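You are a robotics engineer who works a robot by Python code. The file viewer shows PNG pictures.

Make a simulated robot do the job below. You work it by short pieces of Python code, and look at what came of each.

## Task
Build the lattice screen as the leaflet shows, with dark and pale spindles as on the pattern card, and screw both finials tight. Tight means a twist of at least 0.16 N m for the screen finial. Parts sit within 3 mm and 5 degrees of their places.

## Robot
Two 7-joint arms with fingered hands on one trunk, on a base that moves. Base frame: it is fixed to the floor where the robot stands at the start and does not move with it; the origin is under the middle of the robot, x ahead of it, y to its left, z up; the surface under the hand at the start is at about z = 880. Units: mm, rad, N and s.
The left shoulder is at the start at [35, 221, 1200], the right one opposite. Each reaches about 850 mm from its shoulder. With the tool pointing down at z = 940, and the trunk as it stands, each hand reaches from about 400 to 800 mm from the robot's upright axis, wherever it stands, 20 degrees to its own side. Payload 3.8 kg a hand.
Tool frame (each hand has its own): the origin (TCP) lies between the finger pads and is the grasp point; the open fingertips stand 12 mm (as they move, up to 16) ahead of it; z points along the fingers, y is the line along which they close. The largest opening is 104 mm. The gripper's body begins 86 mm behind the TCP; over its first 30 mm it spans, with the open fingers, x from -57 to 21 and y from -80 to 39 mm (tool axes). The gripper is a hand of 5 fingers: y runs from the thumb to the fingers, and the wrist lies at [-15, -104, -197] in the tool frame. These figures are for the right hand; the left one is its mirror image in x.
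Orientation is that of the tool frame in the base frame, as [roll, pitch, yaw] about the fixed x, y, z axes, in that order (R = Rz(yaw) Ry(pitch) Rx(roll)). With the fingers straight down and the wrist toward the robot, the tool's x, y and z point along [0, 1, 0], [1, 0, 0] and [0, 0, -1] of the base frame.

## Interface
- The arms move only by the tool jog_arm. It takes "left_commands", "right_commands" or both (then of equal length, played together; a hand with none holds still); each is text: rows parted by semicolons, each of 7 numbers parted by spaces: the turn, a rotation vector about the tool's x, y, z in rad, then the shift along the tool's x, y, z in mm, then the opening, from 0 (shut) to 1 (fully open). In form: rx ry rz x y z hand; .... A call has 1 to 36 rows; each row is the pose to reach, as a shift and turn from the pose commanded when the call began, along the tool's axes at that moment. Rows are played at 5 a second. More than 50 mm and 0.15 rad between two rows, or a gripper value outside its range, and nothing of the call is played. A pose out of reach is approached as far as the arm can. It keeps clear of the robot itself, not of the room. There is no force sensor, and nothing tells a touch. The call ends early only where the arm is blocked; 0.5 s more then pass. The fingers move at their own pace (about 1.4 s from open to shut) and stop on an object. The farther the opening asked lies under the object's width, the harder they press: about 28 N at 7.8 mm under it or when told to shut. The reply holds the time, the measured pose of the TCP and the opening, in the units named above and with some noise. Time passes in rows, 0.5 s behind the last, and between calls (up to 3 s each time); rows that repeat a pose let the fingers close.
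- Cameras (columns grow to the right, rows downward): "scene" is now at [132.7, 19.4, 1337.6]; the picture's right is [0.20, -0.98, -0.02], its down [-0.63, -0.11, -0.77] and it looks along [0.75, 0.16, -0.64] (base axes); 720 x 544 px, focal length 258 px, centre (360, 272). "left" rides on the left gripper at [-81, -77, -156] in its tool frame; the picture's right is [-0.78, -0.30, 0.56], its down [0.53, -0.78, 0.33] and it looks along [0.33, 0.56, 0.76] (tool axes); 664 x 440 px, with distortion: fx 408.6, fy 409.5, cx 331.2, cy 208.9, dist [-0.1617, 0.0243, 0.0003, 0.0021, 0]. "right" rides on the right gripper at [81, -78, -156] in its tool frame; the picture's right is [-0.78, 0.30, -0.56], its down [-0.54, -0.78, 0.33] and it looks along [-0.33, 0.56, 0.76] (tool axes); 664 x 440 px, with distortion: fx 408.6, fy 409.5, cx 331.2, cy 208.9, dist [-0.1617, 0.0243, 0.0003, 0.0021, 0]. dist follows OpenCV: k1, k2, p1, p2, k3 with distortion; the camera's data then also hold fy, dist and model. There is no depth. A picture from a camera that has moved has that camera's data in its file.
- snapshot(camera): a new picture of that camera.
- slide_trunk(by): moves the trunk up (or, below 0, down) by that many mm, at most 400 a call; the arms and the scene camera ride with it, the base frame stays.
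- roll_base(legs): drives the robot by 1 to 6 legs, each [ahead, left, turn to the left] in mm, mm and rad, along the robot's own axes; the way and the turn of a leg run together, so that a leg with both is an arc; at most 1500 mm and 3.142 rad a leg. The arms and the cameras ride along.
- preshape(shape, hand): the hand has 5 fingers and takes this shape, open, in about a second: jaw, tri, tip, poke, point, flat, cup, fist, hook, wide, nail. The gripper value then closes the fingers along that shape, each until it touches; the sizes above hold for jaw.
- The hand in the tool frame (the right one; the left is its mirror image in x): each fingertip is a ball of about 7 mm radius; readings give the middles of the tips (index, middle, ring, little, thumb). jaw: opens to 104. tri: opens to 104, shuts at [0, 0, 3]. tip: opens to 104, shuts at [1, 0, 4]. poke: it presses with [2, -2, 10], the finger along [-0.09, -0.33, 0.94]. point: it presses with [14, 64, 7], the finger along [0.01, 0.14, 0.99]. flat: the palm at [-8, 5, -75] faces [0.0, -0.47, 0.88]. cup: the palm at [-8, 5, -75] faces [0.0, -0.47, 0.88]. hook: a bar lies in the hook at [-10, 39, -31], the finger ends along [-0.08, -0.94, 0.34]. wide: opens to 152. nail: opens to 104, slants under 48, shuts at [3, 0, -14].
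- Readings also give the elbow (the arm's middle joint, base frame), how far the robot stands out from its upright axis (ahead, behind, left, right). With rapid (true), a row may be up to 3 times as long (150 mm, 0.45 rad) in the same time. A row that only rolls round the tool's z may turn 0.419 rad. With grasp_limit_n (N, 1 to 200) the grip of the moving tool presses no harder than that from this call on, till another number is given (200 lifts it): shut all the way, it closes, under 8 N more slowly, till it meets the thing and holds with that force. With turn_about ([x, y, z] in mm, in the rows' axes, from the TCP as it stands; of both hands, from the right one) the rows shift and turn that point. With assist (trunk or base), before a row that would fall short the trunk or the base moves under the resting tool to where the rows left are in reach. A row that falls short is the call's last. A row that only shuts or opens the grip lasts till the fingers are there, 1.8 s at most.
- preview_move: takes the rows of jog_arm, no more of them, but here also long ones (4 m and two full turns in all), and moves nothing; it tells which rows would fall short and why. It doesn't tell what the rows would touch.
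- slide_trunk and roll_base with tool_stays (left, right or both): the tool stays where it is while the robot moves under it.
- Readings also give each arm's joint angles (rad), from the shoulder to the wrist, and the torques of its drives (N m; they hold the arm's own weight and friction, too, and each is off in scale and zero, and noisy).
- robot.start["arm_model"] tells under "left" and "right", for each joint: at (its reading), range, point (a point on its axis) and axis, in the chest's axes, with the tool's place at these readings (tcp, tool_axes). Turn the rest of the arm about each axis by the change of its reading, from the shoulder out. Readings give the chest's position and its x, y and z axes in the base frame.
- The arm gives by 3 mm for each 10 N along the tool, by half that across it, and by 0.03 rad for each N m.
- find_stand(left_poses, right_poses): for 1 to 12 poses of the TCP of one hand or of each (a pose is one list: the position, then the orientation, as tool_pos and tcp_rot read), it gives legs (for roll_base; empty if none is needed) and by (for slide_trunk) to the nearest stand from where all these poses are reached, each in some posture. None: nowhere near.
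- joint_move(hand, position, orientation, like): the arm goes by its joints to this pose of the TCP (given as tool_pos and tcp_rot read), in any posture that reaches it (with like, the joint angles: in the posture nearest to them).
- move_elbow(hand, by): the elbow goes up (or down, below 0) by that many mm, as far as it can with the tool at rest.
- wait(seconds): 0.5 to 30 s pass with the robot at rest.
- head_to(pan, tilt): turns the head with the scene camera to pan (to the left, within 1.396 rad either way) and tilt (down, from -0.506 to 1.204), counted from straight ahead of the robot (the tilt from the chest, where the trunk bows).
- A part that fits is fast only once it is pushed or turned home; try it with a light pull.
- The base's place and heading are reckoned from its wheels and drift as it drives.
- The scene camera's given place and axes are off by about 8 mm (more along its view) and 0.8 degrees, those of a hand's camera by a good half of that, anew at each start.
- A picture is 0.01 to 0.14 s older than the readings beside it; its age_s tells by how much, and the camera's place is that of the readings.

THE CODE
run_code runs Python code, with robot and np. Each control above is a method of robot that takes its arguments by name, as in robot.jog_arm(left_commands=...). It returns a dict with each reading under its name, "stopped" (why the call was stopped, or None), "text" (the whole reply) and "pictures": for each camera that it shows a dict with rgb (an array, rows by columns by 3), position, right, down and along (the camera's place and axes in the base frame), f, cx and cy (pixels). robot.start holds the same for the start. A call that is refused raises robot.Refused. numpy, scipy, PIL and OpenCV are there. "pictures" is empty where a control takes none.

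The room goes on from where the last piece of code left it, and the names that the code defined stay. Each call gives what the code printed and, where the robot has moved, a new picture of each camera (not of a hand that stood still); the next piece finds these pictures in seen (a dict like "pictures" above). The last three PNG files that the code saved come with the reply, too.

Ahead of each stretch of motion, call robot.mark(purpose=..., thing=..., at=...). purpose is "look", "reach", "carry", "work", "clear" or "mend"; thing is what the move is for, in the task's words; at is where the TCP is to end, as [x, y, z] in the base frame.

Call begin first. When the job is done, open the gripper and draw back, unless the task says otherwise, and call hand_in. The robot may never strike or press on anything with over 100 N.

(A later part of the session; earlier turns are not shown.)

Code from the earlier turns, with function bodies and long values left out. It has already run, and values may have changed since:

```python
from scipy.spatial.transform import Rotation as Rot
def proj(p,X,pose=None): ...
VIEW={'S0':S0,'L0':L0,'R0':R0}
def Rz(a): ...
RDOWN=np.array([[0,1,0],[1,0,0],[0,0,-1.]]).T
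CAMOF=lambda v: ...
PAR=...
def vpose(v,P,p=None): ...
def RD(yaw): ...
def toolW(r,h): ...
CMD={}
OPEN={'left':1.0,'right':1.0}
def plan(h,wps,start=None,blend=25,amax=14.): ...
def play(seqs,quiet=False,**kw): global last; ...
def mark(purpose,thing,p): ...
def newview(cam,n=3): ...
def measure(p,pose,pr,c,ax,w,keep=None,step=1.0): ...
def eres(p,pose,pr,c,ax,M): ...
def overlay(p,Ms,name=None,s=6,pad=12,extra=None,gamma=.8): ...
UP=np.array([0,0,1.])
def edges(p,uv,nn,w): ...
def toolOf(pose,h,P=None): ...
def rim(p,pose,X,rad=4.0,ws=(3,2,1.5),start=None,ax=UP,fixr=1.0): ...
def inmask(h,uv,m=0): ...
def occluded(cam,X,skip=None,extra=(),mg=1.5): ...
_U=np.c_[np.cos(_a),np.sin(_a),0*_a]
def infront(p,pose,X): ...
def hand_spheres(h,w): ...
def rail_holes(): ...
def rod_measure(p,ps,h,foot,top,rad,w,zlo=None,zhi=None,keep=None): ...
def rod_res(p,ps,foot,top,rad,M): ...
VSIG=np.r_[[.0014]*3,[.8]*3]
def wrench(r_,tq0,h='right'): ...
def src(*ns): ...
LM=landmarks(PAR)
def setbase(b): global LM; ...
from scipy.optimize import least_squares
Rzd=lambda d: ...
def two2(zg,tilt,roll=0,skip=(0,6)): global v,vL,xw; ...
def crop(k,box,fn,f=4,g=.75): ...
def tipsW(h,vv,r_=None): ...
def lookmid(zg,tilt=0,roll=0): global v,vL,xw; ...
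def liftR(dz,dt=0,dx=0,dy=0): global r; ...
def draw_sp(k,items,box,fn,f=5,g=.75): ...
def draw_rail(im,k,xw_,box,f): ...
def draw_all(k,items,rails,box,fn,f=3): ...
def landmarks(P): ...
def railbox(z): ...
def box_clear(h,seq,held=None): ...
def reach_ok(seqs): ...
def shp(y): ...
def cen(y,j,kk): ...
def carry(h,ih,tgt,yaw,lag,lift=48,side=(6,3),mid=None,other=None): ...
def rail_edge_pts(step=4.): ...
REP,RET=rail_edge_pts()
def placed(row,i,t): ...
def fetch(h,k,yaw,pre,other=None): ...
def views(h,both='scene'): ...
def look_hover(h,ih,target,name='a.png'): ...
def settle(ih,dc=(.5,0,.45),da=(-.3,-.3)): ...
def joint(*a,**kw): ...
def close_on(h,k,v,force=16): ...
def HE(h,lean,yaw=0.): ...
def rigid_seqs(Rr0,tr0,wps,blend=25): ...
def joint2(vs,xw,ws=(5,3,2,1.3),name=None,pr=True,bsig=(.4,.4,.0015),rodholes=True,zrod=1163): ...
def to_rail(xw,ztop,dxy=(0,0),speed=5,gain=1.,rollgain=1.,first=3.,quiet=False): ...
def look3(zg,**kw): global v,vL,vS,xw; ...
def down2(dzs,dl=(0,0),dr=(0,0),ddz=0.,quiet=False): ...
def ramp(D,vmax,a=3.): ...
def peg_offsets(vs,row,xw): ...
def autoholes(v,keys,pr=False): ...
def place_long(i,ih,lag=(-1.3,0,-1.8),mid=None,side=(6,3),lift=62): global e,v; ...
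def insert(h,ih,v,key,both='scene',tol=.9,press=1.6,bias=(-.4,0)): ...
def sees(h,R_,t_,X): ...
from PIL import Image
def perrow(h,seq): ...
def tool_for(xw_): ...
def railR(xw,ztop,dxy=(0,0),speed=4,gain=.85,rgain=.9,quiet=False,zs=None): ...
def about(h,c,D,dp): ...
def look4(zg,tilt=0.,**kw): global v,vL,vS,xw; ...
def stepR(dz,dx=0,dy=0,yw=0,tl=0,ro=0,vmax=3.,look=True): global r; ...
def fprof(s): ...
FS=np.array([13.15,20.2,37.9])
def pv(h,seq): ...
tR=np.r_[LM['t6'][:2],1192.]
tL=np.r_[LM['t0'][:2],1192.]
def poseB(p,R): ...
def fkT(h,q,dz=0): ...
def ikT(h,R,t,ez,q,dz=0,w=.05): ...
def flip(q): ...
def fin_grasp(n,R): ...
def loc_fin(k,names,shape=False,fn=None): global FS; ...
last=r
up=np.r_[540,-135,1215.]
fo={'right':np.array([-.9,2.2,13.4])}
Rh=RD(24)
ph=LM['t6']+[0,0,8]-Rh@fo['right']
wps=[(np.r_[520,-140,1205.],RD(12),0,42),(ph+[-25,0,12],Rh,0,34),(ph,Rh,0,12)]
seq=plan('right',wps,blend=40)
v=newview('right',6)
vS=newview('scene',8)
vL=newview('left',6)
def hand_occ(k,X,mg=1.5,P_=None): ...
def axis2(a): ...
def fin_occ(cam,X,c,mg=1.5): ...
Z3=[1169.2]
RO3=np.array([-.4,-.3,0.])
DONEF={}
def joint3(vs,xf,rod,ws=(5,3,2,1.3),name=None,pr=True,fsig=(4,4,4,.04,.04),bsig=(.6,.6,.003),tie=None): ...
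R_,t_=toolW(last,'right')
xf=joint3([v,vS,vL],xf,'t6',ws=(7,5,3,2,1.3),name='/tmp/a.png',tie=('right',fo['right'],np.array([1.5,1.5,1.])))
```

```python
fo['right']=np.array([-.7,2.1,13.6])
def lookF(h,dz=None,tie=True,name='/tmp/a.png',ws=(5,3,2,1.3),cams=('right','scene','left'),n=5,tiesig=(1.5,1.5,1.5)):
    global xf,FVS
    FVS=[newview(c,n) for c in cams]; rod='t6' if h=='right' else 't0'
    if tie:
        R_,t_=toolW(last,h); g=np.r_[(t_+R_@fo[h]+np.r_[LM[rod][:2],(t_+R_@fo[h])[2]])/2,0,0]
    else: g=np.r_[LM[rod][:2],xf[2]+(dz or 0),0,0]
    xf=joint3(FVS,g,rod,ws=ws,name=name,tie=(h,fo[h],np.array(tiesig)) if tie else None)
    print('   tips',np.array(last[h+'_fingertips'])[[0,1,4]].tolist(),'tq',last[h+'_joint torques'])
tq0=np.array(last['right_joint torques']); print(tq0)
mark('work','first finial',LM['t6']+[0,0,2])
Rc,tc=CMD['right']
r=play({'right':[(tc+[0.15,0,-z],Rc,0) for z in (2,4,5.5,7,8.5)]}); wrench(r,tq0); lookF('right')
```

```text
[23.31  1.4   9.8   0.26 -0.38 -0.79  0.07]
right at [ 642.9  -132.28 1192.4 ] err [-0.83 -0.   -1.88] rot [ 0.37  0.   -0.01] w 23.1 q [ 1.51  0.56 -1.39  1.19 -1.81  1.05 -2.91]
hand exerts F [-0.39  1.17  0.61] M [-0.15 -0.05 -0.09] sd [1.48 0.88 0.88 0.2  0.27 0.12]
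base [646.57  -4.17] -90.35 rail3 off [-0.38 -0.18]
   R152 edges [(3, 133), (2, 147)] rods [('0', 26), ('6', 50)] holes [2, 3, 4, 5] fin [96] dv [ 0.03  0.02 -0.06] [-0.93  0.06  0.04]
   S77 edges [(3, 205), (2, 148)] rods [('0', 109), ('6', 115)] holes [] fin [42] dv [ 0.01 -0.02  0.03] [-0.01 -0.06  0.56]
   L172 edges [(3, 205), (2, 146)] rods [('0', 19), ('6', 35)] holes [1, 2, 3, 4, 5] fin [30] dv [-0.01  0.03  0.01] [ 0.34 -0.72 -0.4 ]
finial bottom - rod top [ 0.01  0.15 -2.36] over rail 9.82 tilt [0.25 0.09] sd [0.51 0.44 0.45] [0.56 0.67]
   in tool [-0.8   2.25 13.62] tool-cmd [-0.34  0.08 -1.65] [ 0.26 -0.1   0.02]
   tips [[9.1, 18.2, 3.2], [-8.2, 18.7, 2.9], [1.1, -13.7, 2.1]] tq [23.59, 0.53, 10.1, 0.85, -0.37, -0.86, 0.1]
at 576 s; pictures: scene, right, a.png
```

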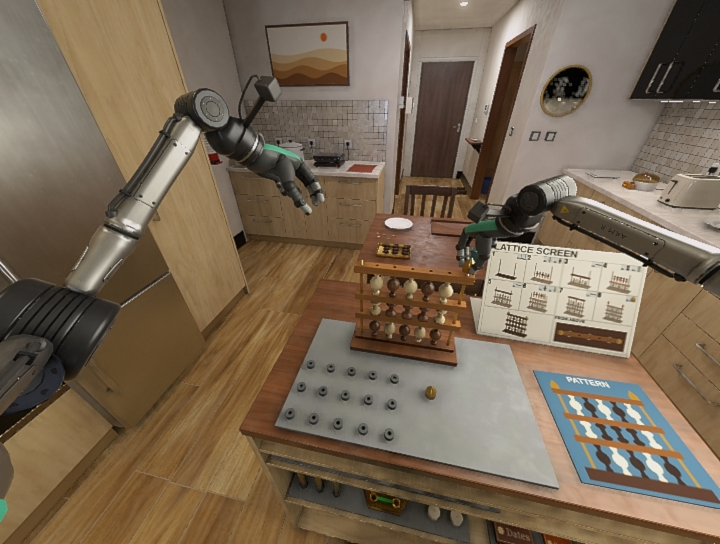

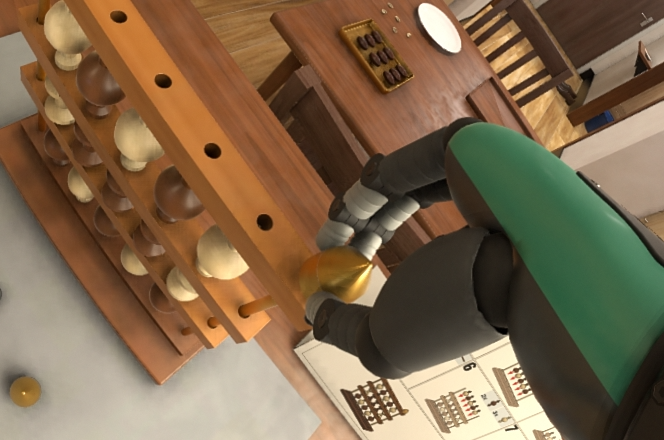

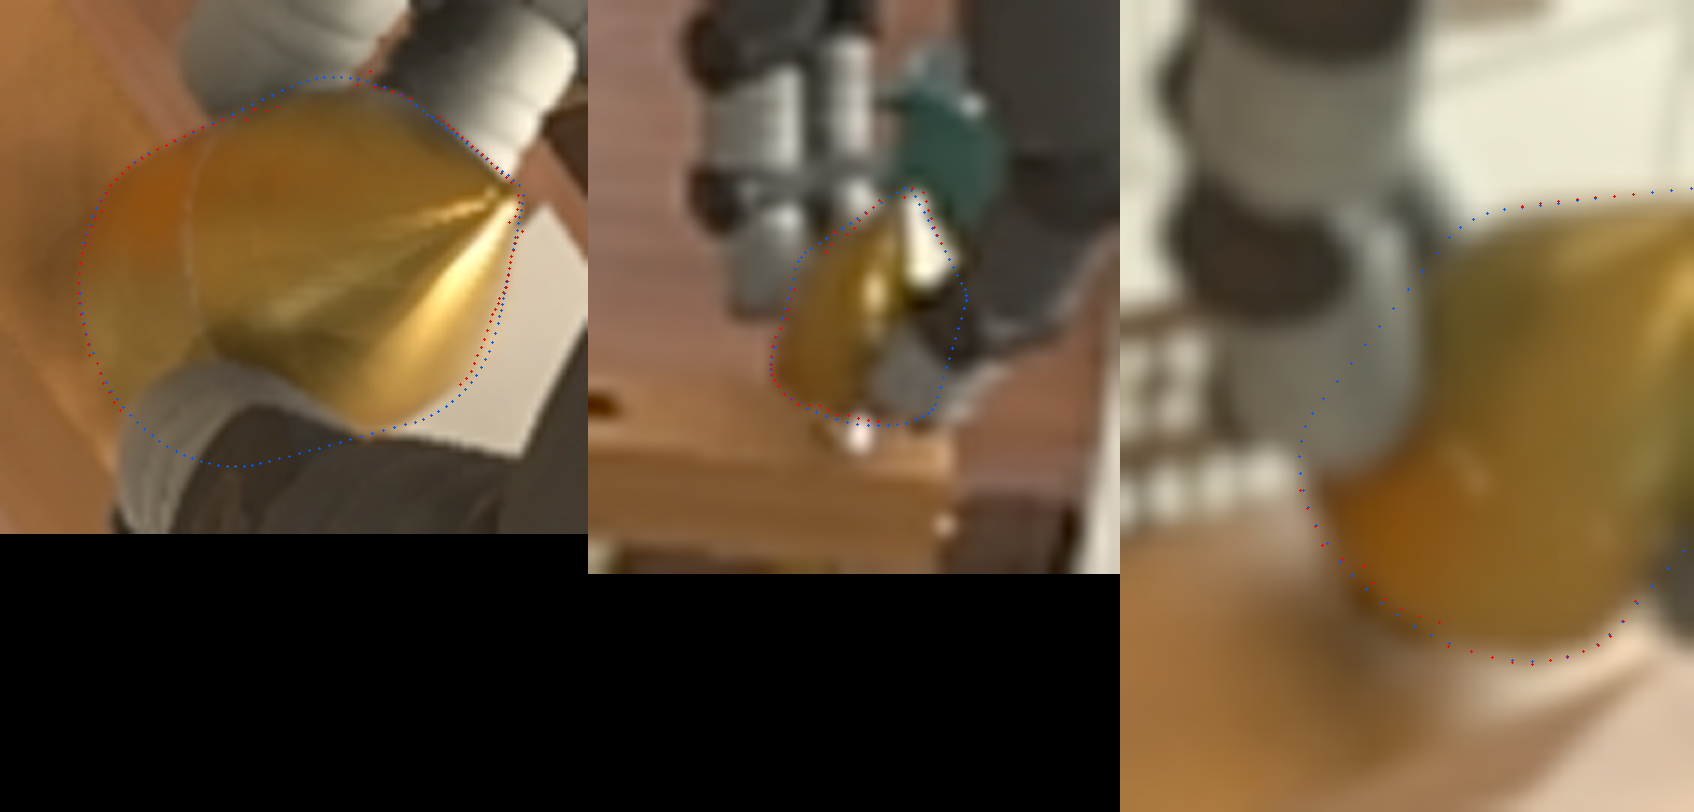

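```python
Rc,tc=CMD['right']
r=play({'right':[(tc+[0.1,0,-z],Rc,0) for z in (1.5,3,4.3,5.5)]}); wrench(r,tq0); lookF('right')
```

```text
right at [ 643.21 -133.69 1189.7 ] err [-0.61 -1.41  0.92] rot [ 0.26 -0.17 -0.01] w 21.8 q [ 1.5   0.56 -1.4   1.19 -1.81  1.04 -2.91]
hand exerts F [ 1.9   3.08 -2.82] M [-0.22  0.2   0.04] sd [1.48 0.88 0.89 0.2  0.27 0.12]
base [646.62  -3.98] -90.36 rail3 off [-0.37 -0.19]
   R153 edges [(3, 126), (2, 139)] rods [('0', 26), ('6', 49)] holes [3, 4, 5] fin [95] dv [ 0.02  0.05 -0.07] [-0.3   0.2  -0.32]
   S78 edges [(3, 200), (2, 155)] rods [('0', 112), ('6', 114)] holes [] fin [48] dv [ 0.01 -0.04  0.02] [-0.26 -0.14  0.4 ]
   L173 edges [(3, 203), (2, 144)] rods [('0', 25), ('6', 35)] holes [1, 2, 3, 4, 5] fin [31] dv [-0.03  0.05  0.01] [ 0.67 -0.55 -0.38]
finial bottom - rod top [ 0.74 -0.12 -7.06] over rail 5.11 tilt [-0.43 -0.79] sd [0.53 0.45 0.51] [0.53 0.62]
   in tool [-1.04  2.56 14.28] tool-cmd [-0.1   0.09 -0.2 ] [ 0.31 -0.27 -0.01]
   tips [[9.1, 18.2, 3.2], [-9.3, 17.9, 3.1], [2.3, -14.7, 2.7]] tq [21.28, -1.82, 9.31, 0.34, -0.16, -0.81, 0.04]
at 577 s; pictures: scene, right, a.png
```

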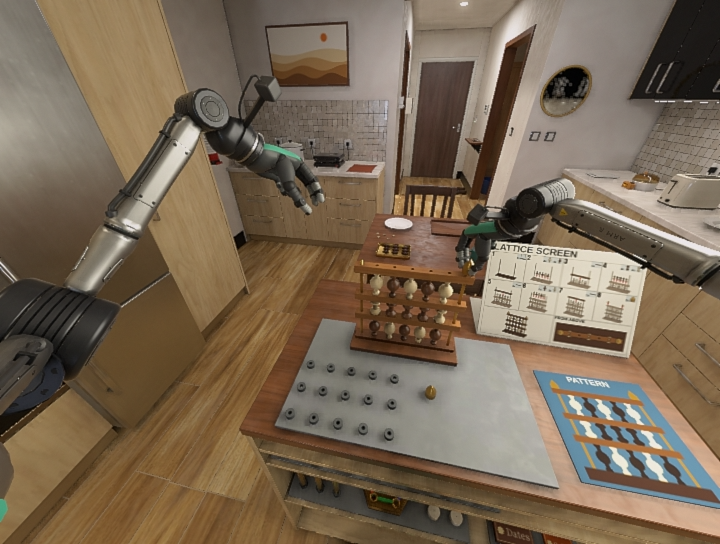

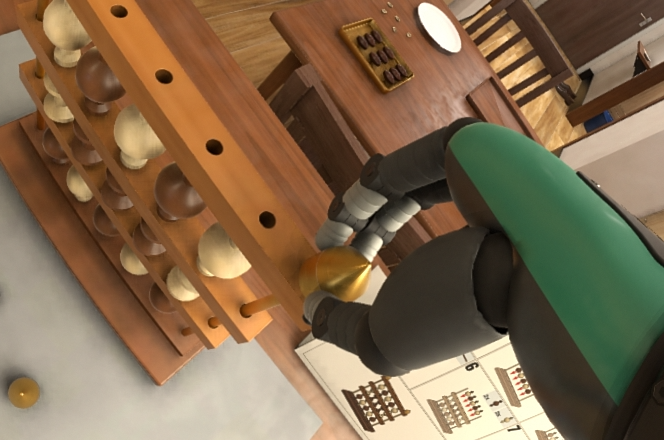

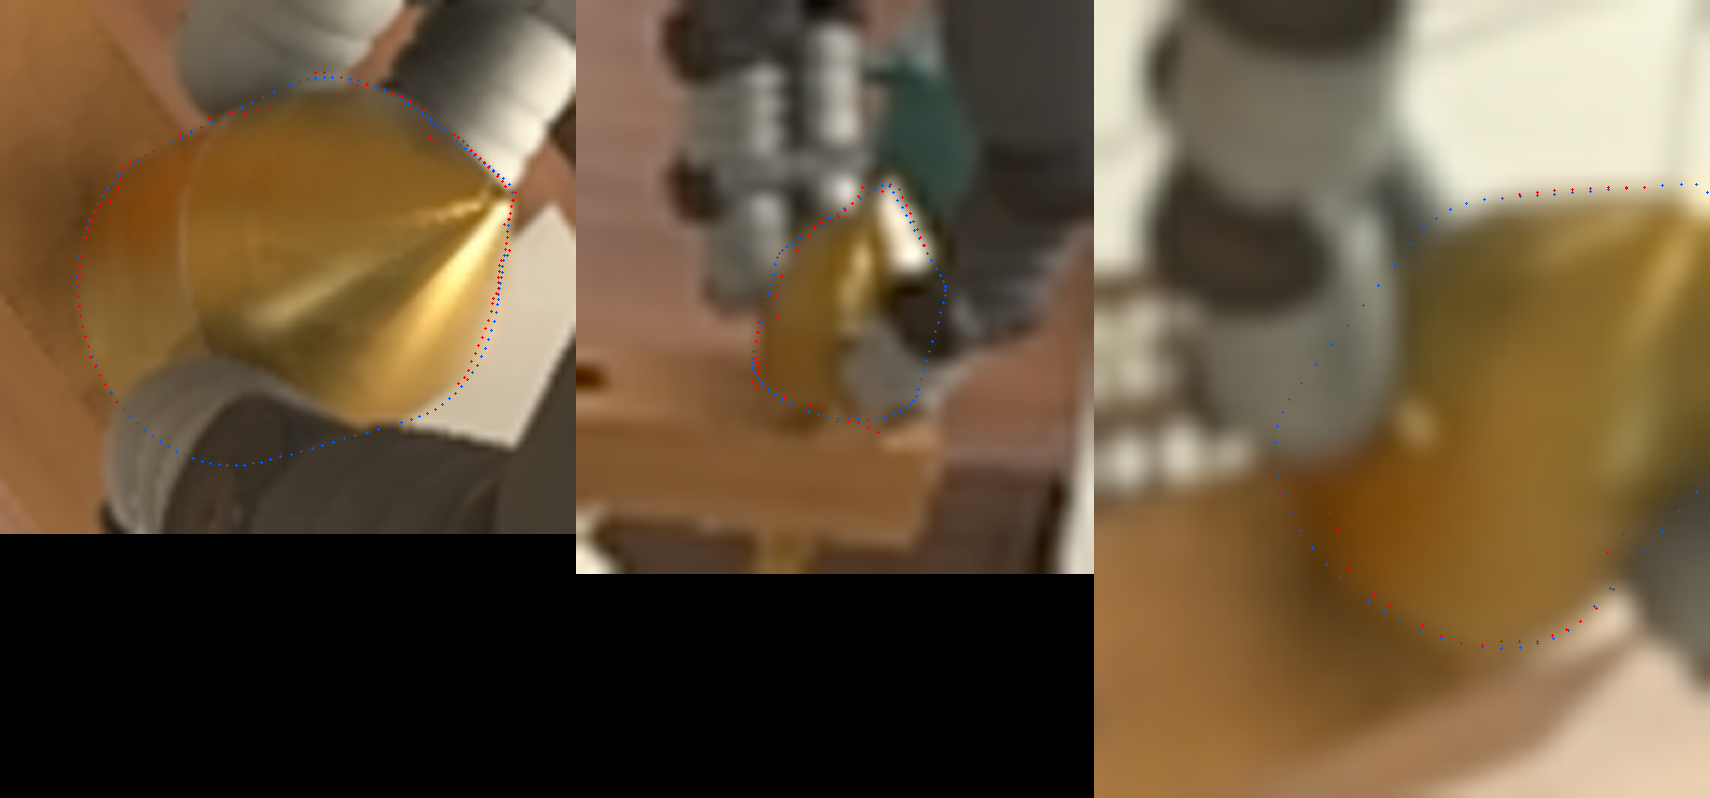

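```python
def ease(total,vmax,a):
    n=2
    while True:
        v_=np.minimum(vmax,np.minimum(a*(np.arange(n)+.75),a*(n-np.arange(n)-.25)))
        if v_.sum()>=total-1e-9: return np.cumsum(v_)/v_.sum()
        n+=1
def yaw_of(R): M=R@RD(0).T; return np.degrees(np.arctan2(M[1,0],M[0,0]))
def turn_seq(h,start,y1,dz=0,o=0,vmax=8.,a=3.5,dxy=(0,0)):
    R0,t0=start; c=t0+R0@fo[h]; dy=y1-yaw_of(R0); out=[]
    for u in ease(abs(dy),vmax,a):
        R=Rzd(dy*u)@R0; out.append((c+np.r_[dxy,dz]*u-R@fo[h],R,o/104))
    return out
fo['right']=np.array([-.75,2.2,13.6])
seq=turn_seq('right',CMD['right'],-66,dz=-.6); print(len(seq)); assert reach_ok({'right':seq})
r=play({'right':seq}); lookF('right')
```

```text
14
right at [ 646.01 -129.19 1189.4 ] err [0.08 0.56 1.22] rot [-0.01 -0.07  0.03] w 22.1 q [ 1.6   0.02 -1.55  0.62 -2.21  1.7  -1.45]
base [646.93  -3.94] -90.3 rail3 off [-0.43 -0.14]
   R154 edges [(3, 37), (2, 15)] rods [('6', 4)] holes [4, 5] fin [94] dv [-0.05  0.04 -0.03] [0.47 1.23 0.48]
   S79 edges [(3, 197), (2, 154)] rods [('0', 109), ('6', 113)] holes [] fin [44] dv [ 0.03 -0.04  0.04] [ 0.05 -0.12  0.49]
   L174 edges [(3, 196), (2, 143)] rods [('0', 20), ('6', 31)] holes [1, 2, 3, 4, 5] fin [18] dv [-0.02 -0.06  0.03] [0.09 0.15 0.52]
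finial bottom - rod top [ 0.7   0.   -6.53] over rail 5.64 tilt [-1.   -1.48] sd [0.47 0.54 0.48] [0.6  0.69]
   in tool [-0.4   2.73 13.05] tool-cmd [ 0.28  0.58 -0.29] [-0.08 -0.04 -0.08]
   tips [[9.1, 18.2, 3.2], [-9.2, 19.5, 3.2], [0.9, -15.0, 1.8]] tq [21.49, -0.58, 5.59, -0.38, -0.27, 0.12, -0.04]
at 581 s; pictures: scene, right, a.png
```

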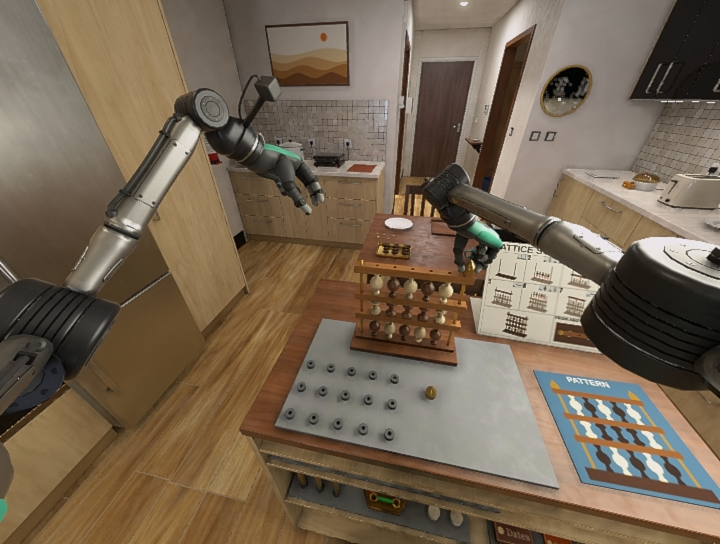

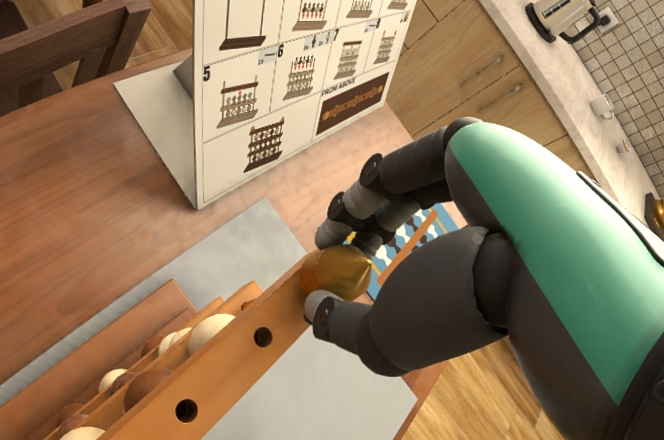

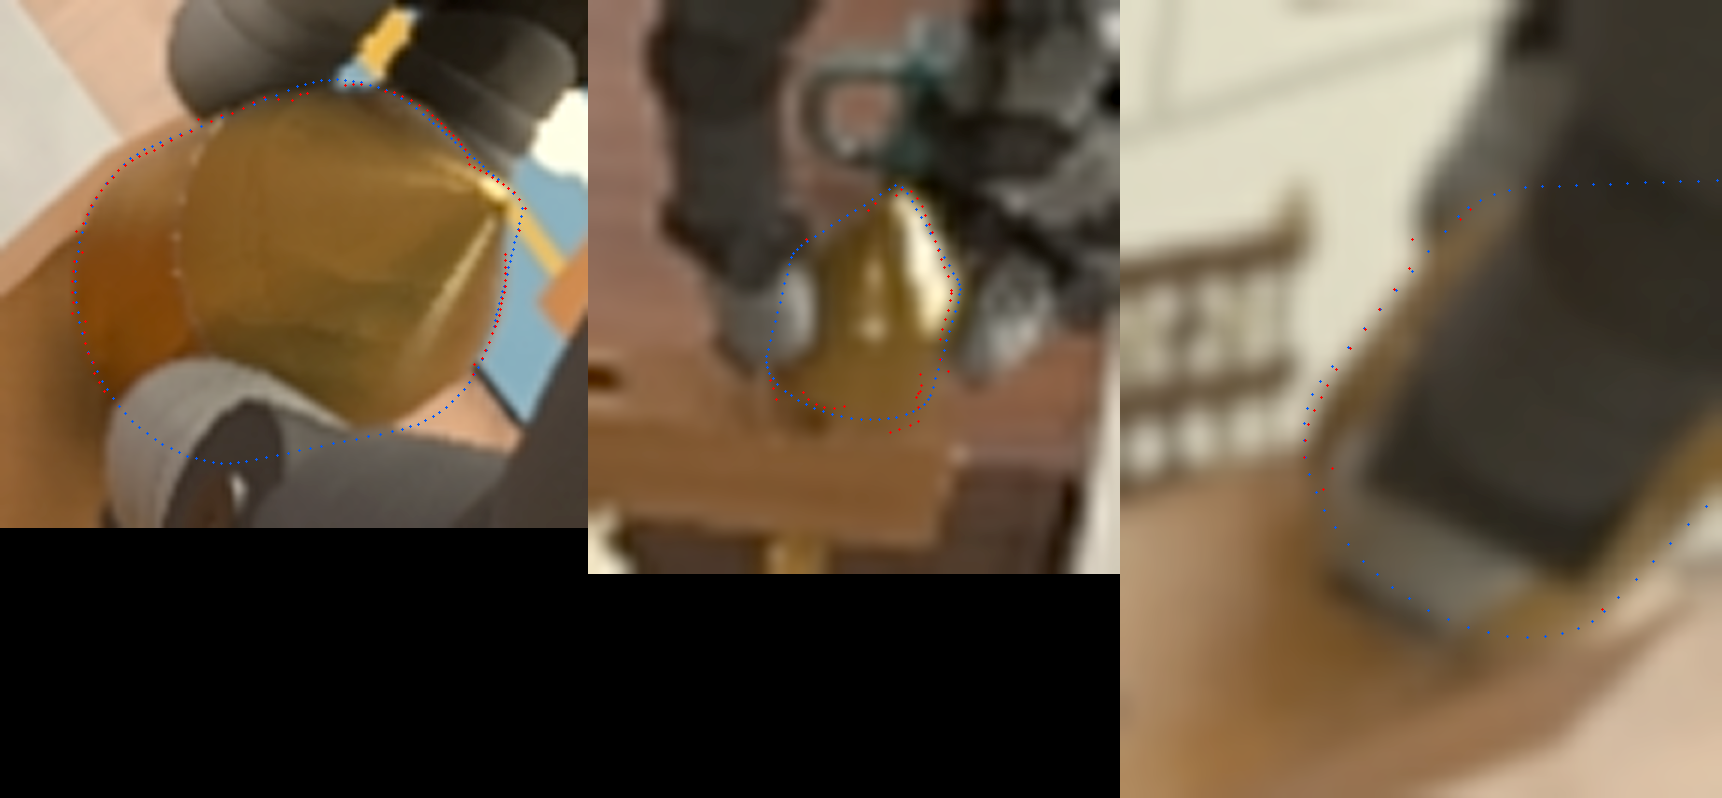

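```python
def back_seq(h,start,y1,dz=0,o=40,dxy=(0,0)):
    R0,t0=start; s=turn_seq(h,start,y1,dz=dz,o=o,vmax=8.5,a=4.5,dxy=dxy)
    return [(t0,R0,34/104)]+s[:-2]+[(s[-2][0],s[-2][1],36/104),(s[-1][0],s[-1][1],32/104)]
def heightF(h,vs=None,name=None,zg=None):
    global xf,FVS
    rod='t6' if h=='right' else 't0'
    if vs is None: vs=FVS=[newview(c,6) for c in (h,'scene','left' if h=='right' else 'right')]
    xf=joint3(vs,np.r_[LM[rod][:2]+RB[rod],xf[2] if zg is None else zg,0,0],rod,ws=(3.5,2.2,1.5,1.3),name=name,fsig=(.1,.1,4,.002,.002),pr=False)
    print('   base',PAR['b'][:2],np.degrees(PAR['b'][2]).round(2)); return xf[2]-Z3[0]
RB={'t6':np.array([.3,0]),'t0':np.array([0.,0])}
h0=heightF('right',['R153','S78','L173'],zg=1174.7)
seq=back_seq('right',CMD['right'],24,dz=.8); print(len(seq))
r=play({'right':seq}); h1=heightF('right',name='/tmp/a.png'); print(h0,h1,r['right_joint torques'])
```

```text
finial bottom - rod top [ 0.83 -0.08 -7.59] over rail 4.59 tilt [-0.01 -0.01] sd [0.1  0.1  0.36] [0.11 0.11]
   in tool [-1.06  2.7  14.85] tool-cmd [-0.21  0.21 -0.15] [ 0.31 -0.28 -0.01]
   base [646.57  -3.86] -90.36
13
right at [ 641.37 -131.8  1187.3 ] err [-2.46  0.48 -1.68] rot [ 0.45 -0.02  0.05] w 33.1 q [ 1.51  0.56 -1.42  1.19 -1.79  1.02 -2.91]
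finial bottom - rod top [ 0.39  0.21 -7.  ] over rail 5.17 tilt [-0.02 -0.01] sd [0.1  0.1  0.37] [0.11 0.11]
   in tool [-1.72  2.18 12.9 ] tool-cmd [-0.48  1.09 -1.71] [ 0.41 -0.12  0.16]
   base [646.42  -4.06] -90.33
4.586961628610879 5.1749636931788245 [24.15, -0.43, 9.56, 0.2, -0.38, -0.67, 0.11]
at 584 s; pictures: scene, right, a.png
```

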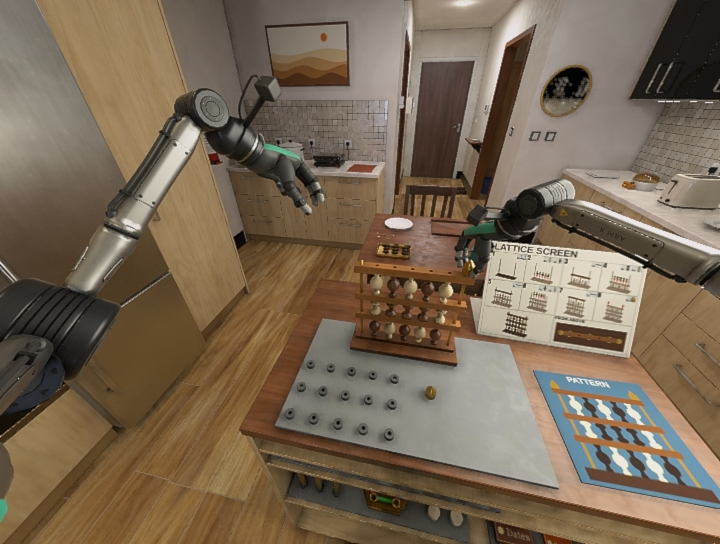

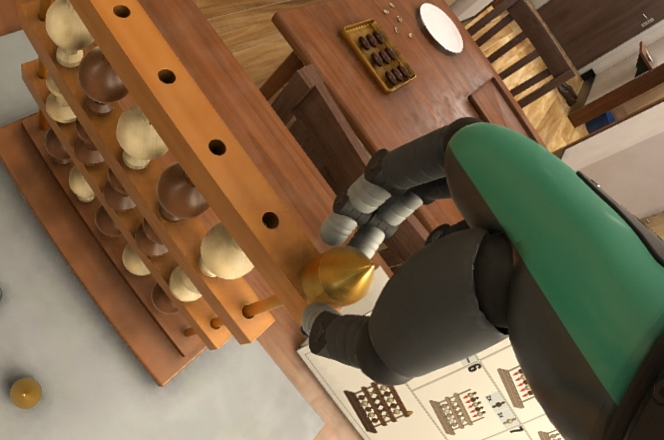

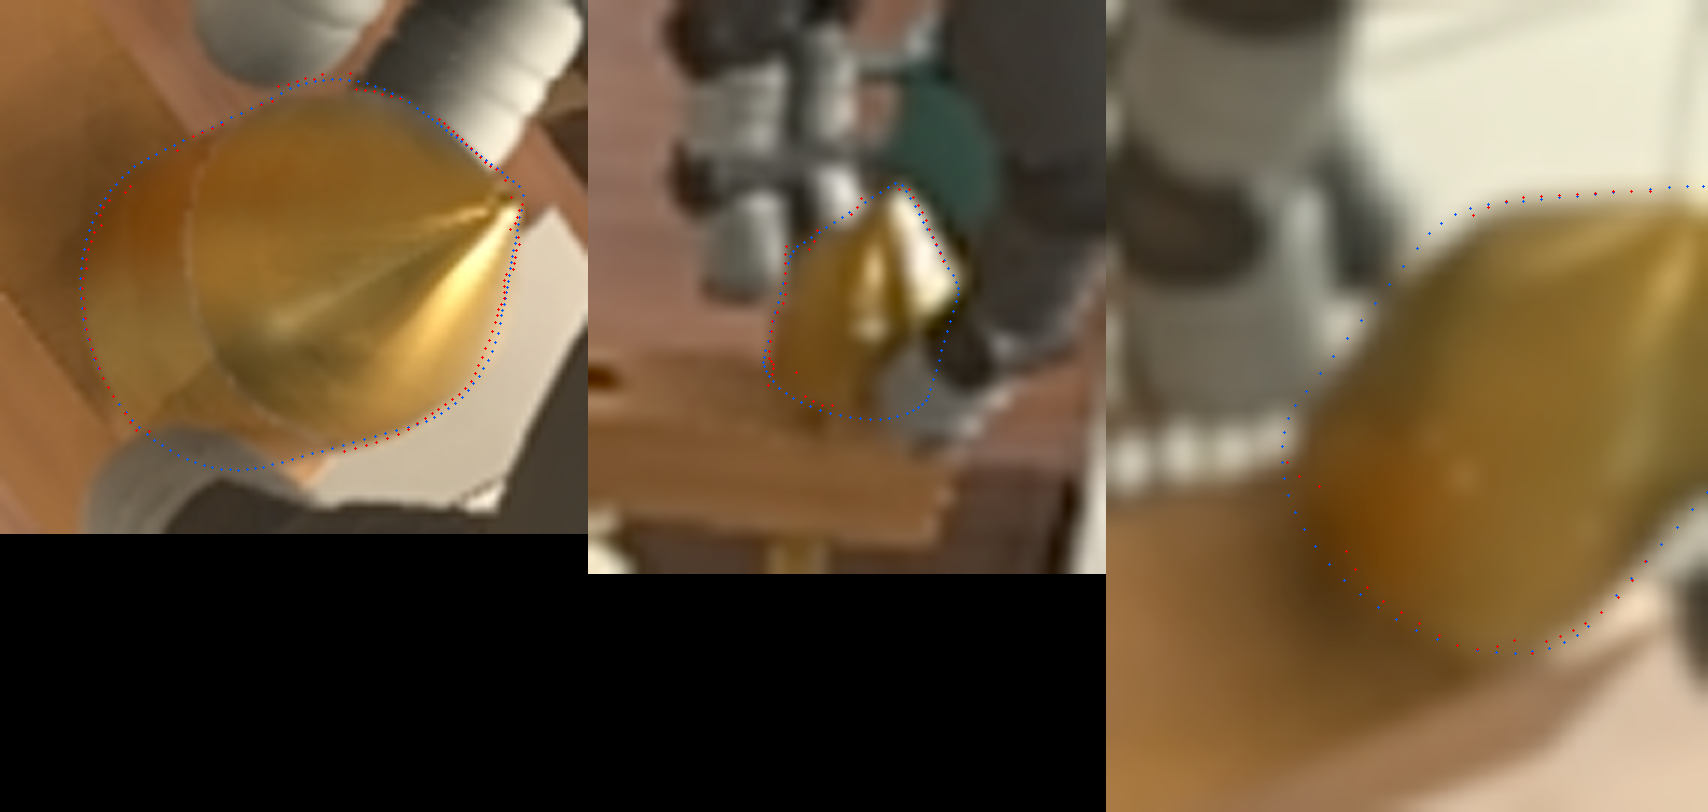

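```python
import inspect
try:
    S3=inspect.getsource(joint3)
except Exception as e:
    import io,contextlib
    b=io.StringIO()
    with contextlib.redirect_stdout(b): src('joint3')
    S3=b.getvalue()
S3=S3.replace("tie=None):","tie=None,onrod=False):").replace("            for j,k in enumerate(vs):\n                r_.append(x[6+6*j:12+6*j]/VSIG)","            if onrod: r_.append((x[o0:o0+2]-L[rod][:2]-RB[rod])/.03)\n            for j,k in enumerate(vs):\n                r_.append(x[6+6*j:12+6*j]/VSIG)")
S3=S3.replace("lambda X,uv,z:~hand_occ(k,X,1.5,P_)","lambda X,uv,z:(z>(12 if onrod else -1))&~hand_occ(k,X,1.5,P_)")
assert 'if onrod' in S3; exec(S3)
def heightF(h,vs=None,name=None,zg=None):
    global xf,FVS
    rod='t6' if h=='right' else 't0'
    if vs is None: vs=FVS=[newview(c,6) for c in (h,'scene','left' if h=='right' else 'right')]
    xf=joint3(vs,np.r_[LM[rod][:2]+RB[rod],xf[2] if zg is None else zg,0,0],rod,ws=(3.5,2.2,1.5,1.3),name=name,fsig=(4,4,4,.002,.002),pr=False,onrod=True)
    print('   base',PAR['b'][:2],np.degrees(PAR['b'][2]).round(2)); return xf[2]-Z3[0]
HH=[heightF('right',['R153','S78','L173'],zg=1174.7),heightF('right',FVS,zg=1174.7)]; print(HH)
def cycle(h,y0,y1,dz=-1.2,dzb=.6,**kw):
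    R0,t0=CMD[h]; s=[(t0,R0,0)]+turn_seq(h,CMD[h],y1,dz=dz); s+=back_seq(h,(s[-1][1],s[-1][0]),y0,dz=dzb)
    return play({h:s},**kw)
r=cycle('right',24,-66); HH.append(heightF('right',name='/tmp/a.png')); print(np.round(HH,2))
```

```text
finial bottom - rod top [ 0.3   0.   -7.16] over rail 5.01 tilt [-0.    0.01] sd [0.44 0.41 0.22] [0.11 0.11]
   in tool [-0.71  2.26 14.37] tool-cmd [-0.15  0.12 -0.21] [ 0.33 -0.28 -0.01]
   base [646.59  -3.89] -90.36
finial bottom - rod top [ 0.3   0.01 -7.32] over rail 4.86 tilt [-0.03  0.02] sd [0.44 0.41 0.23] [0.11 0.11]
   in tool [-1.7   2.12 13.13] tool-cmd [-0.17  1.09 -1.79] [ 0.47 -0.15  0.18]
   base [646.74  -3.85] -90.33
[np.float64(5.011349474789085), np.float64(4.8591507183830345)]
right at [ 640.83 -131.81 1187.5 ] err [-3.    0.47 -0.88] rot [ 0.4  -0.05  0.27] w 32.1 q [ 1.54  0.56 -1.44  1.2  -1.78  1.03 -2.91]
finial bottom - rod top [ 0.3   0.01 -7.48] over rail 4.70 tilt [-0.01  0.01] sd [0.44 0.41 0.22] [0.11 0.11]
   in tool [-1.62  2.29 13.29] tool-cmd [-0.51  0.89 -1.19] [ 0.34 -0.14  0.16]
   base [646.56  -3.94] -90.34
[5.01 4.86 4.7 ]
at 592 s; pictures: scene, a.png
```

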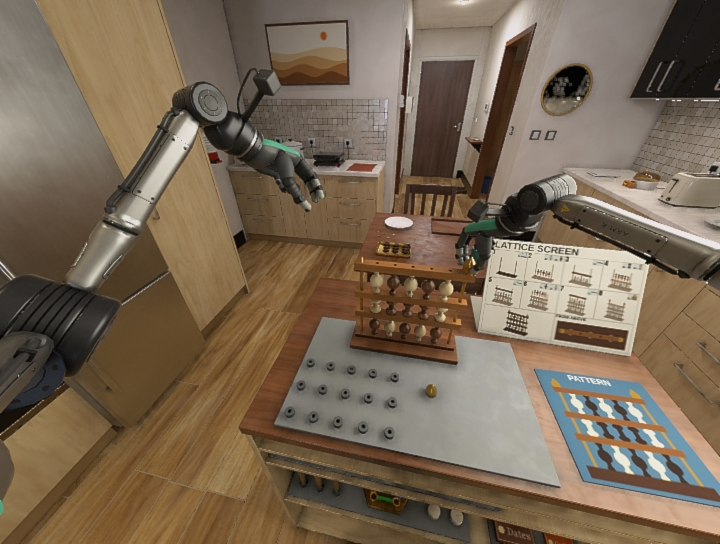

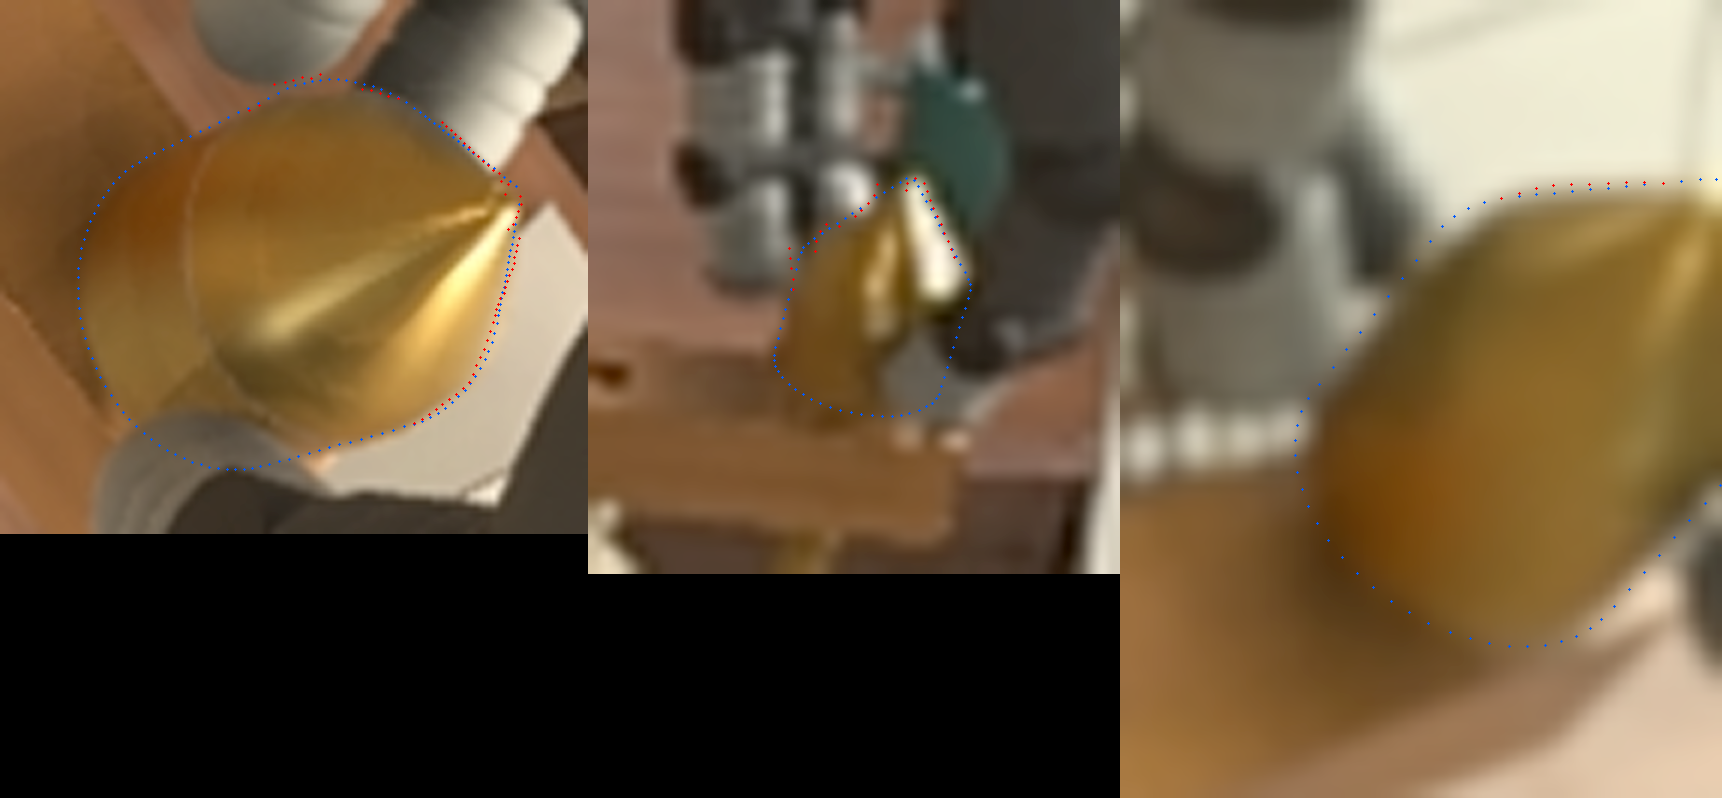

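```python
for i in range(2):
    r=cycle('right',24,-66,dz=-1.2,dzb=.9); HH.append(heightF('right',name='/tmp/a.png'))
print(np.round(HH,2), r['chest position'])
```

```text
right at [ 642.8  -131.71 1187.2 ] err [-1.03  0.57 -0.88] rot [0.22 0.2  0.1 ] w 31.3 q [ 1.55  0.56 -1.46  1.19 -1.76  1.02 -2.91]
finial bottom - rod top [ 0.3   0.   -7.77] over rail 4.41 tilt [-0.    0.01] sd [0.44 0.42 0.23] [0.11 0.11]
   in tool [-1.21  2.12 12.82] tool-cmd [-0.2   0.45 -1.64] [0.13 0.08 0.15]
   base [646.6   -4.11] -90.38
right at [ 643.33 -131.7  1187.7 ] err [-0.49  0.58 -0.08] rot [-0.09  0.06 -0.35] w 30.1 q [ 1.57  0.56 -1.47  1.19 -1.76  1.03 -2.9 ]
finial bottom - rod top [ 0.3  -0.   -7.94] over rail 4.24 tilt [ 0.01 -0.  ] sd [0.44 0.41 0.22] [0.11 0.11]
   in tool [-1.08  1.32 13.41] tool-cmd [ 0.21  0.6  -0.93] [-0.01 -0.09 -0.25]
   base [646.3   -4.21] -90.4
[5.01 4.86 4.7  4.41 4.24] [75.6, -154.0, 1355.6]
at 607 s; pictures: scene, a.png
```

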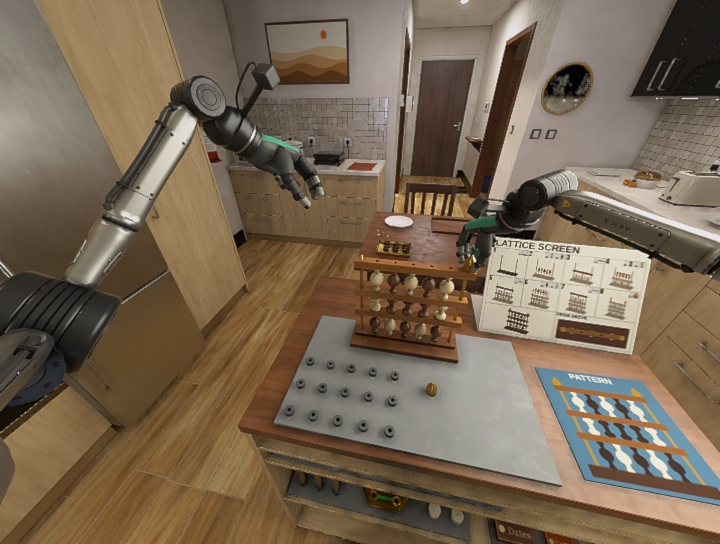

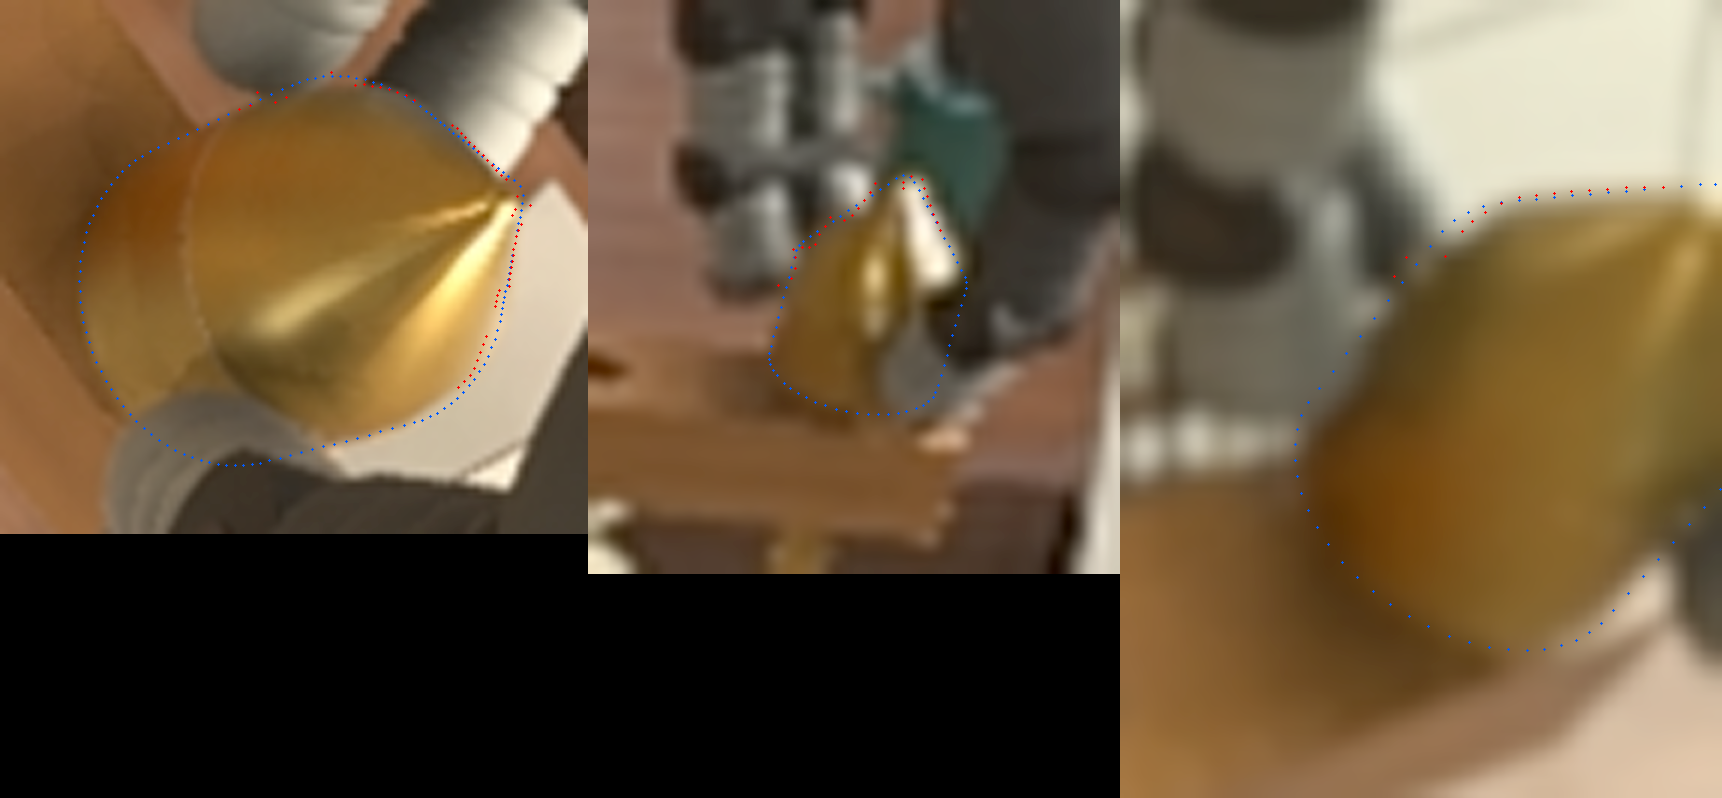

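```python
print('bias check',heightF('right',['R154','S79','L174'],zg=1174.2))
import io,contextlib
def quiet(f,*a,**k):
    b=io.StringIO()
    with contextlib.redirect_stdout(b): out=f(*a,**k)
    return out,b.getvalue()
def stroke(h,y0,y1,dz=-1.,dzb=.75,dxy=(0,0),**kw):
    s=back_seq(h,CMD[h],y0,dz=dzb,dxy=dxy) if OPEN[h]==0 else []
    R0,t0=(s[-1][1],s[-1][0]) if s else CMD[h]
    s=s+[(t0,R0,0)]+turn_seq(h,(R0,t0),y1,dz=dz)
    if len(s)>36:
        i=[j for j,q in enumerate(s) if q[2]==0][0]; play({h:s[:i]},quiet=True,**kw); s=s[i:]
    return play({h:s},quiet=True,**kw)
TQ={'left':[],'right':[]}
def status(h,name='/tmp/a.png'):
    hh,txt=quiet(heightF,h,name=name); R,t=toolW(last,h); k=FVS[0]; R_,t_=toolOf(vpose(k,PAR),h); TQ[h].append((hh,last[h+'_joint torques']))
    print('h %.2f'%hh,'in tool',(R_.T@(xf[:3]-t_)).round(1),'base',PAR['b'][:2].round(1),np.degrees(PAR['b'][2]).round(2),'err',(t-CMD[h][1]).round(1),'yaw err %.2f'%(yaw_of(R)-yaw_of(CMD[h][0])),'w',last[h+'_grip_width'],'tq',last[h+'_joint torques'],'tips x',np.array(last[h+'_fingertips'])[[0,1,4],0].tolist())
    return hh
for i in range(4):
    r=stroke('right',26,-70); status('right')
```

```text
finial bottom - rod top [ 0.3  -0.   -6.72] over rail 5.46 tilt [-0.01  0.01] sd [0.46 0.42 0.32] [0.11 0.11]
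   in tool [-0.75  2.59 13.21] tool-cmd [ 0.12  0.46 -0.31] [-0.08 -0.05 -0.08]
   base [646.8   -4.06] -90.3
bias check 5.459801365180965
h 4.43 in tool [-0.9  0.8 12.8] base [646.9  -4.2] -90.35 err [ 1.  -2.8  0.5] yaw err -0.38 w 18.3 tq [22.14, -2.22, 5.32, -0.45, -0.12, 0.22, 0.02] tips x [10.5, -7.8, 1.1]
h 4.09 in tool [-1.   1.7 12.5] base [646.7  -4.2] -90.37 err [-0.3 -1.  -0.1] yaw err -0.15 w 20.3 tq [24.0, -1.48, 5.29, -0.47, -0.53, -0.18, -0.01] tips x [9.0, -9.1, 1.6]
h 3.52 in tool [-1.1  2.1 12.3] base [646.4  -4.4] -90.37 err [-0.2 -1.   0.4] yaw err -0.21 w 20.3 tq [23.39, -0.58, 5.0, -1.26, -0.5, 0.42, -0.05] tips x [9.0, -9.3, 1.1]
h 3.45 in tool [-1.9  1.8 11.8] base [645.9  -4.4] -90.39 err [-0.4 -1.1  0.2] yaw err -0.49 w 20.5 tq [24.51, -0.11, 4.86, -1.03, -0.66, 0.42, 0.01] tips x [9.5, -8.6, -0.6]
at 635 s; pictures: scene, right, a.png
```

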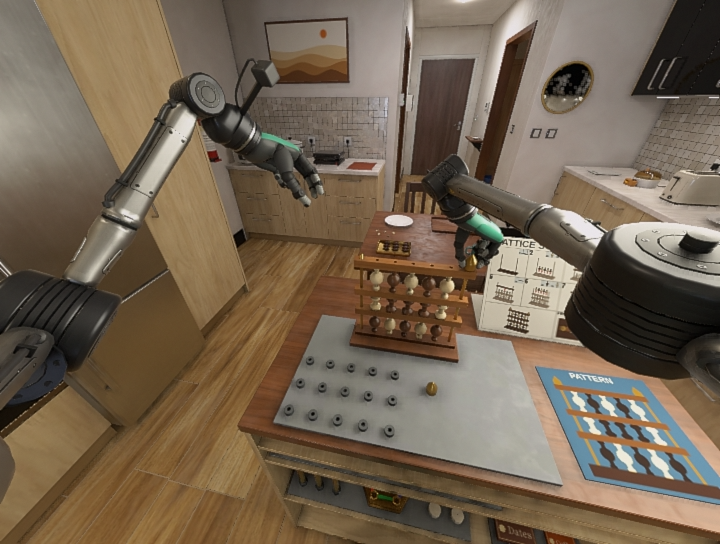

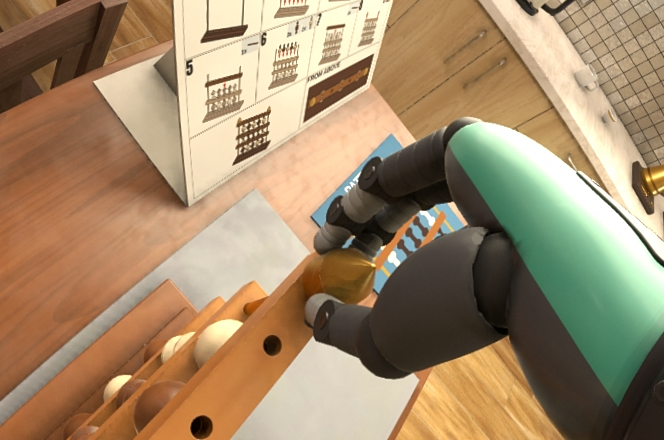

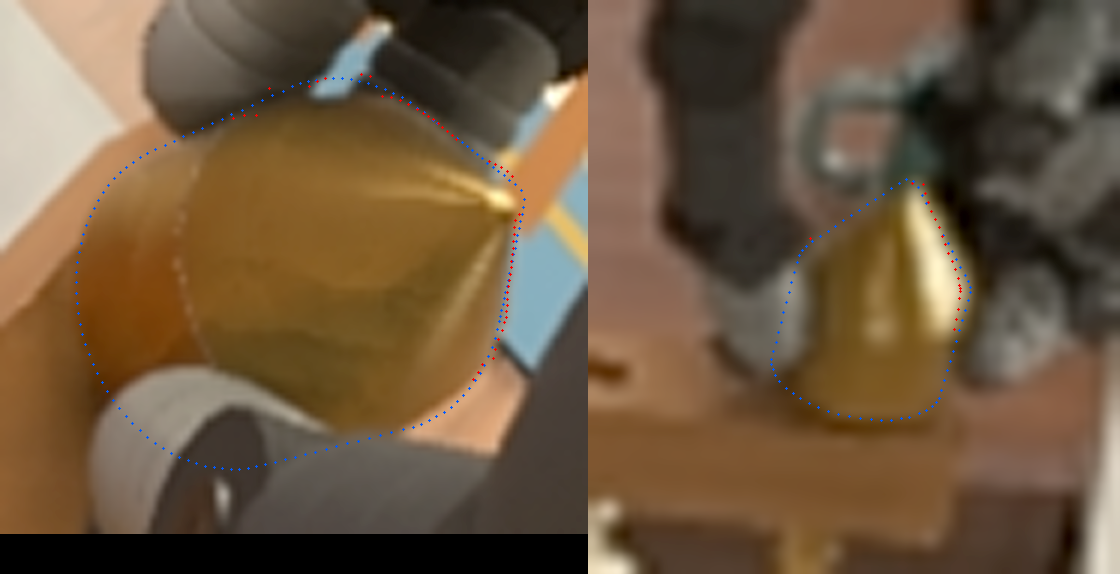

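```python
def recentre(h,g=.5):
    R_,t_=toolOf(vpose(FVS[0],PAR),h); d=(xf[:3]-t_-R_@fo[h])[:2]*g; return np.clip(d,-.7,.7)
for i in range(5):
    r=stroke('right',26,-70,dz=-.6,dzb=.6+(.7 if i==0 else 0),dxy=recentre('right')); hh=status('right')
    if abs(last['right_joint torques'][6])>.15: break
```

```text
h 3.21 in tool [-1.1  2.4 13.5] base [646.1  -4.4] -90.41 err [-0.5 -1.3 -0.9] yaw err -0.43 w 20.5 tq [22.1, 0.42, 4.52, -0.86, -0.53, 0.58, -0.1] tips x [9.1, -10.1, 1.0]
h 2.70 in tool [-1.5  1.3 13.1] base [645.8  -4.7] -90.44 err [-0.1 -1.7 -1.2] yaw err -0.38 w 20.0 tq [23.68, 0.11, 4.92, -1.07, -0.33, 0.36, -0.07] tips x [9.4, -9.0, 1.5]
h 2.49 in tool [-1.8  2.2 14. ] base [645.6  -4.4] -90.46 err [-0.1 -1.5 -1.1] yaw err -0.20 w 21.4 tq [23.85, 1.08, 4.93, -0.9, -0.56, 0.62, 0.0] tips x [9.4, -9.3, 1.5]
h 2.31 in tool [-2.   2.6 13.5] base [645.4  -4.4] -90.49 err [ 0.3 -0.2 -0.2] yaw err -0.44 w 19.1 tq [25.3, 2.39, 4.63, -1.52, -0.96, 0.62, 0.0] tips x [9.8, -9.3, 0.0]
h 2.08 in tool [-1.1  2.7 14.2] base [645.1  -4.6] -90.53 err [ 0.7 -0.2 -0.6] yaw err -0.32 w 19.3 tq [25.21, 2.78, 4.87, -1.45, -1.16, 0.62, -0.04] tips x [9.8, -7.6, 0.9]
at 675 s; pictures: scene, a.png
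```

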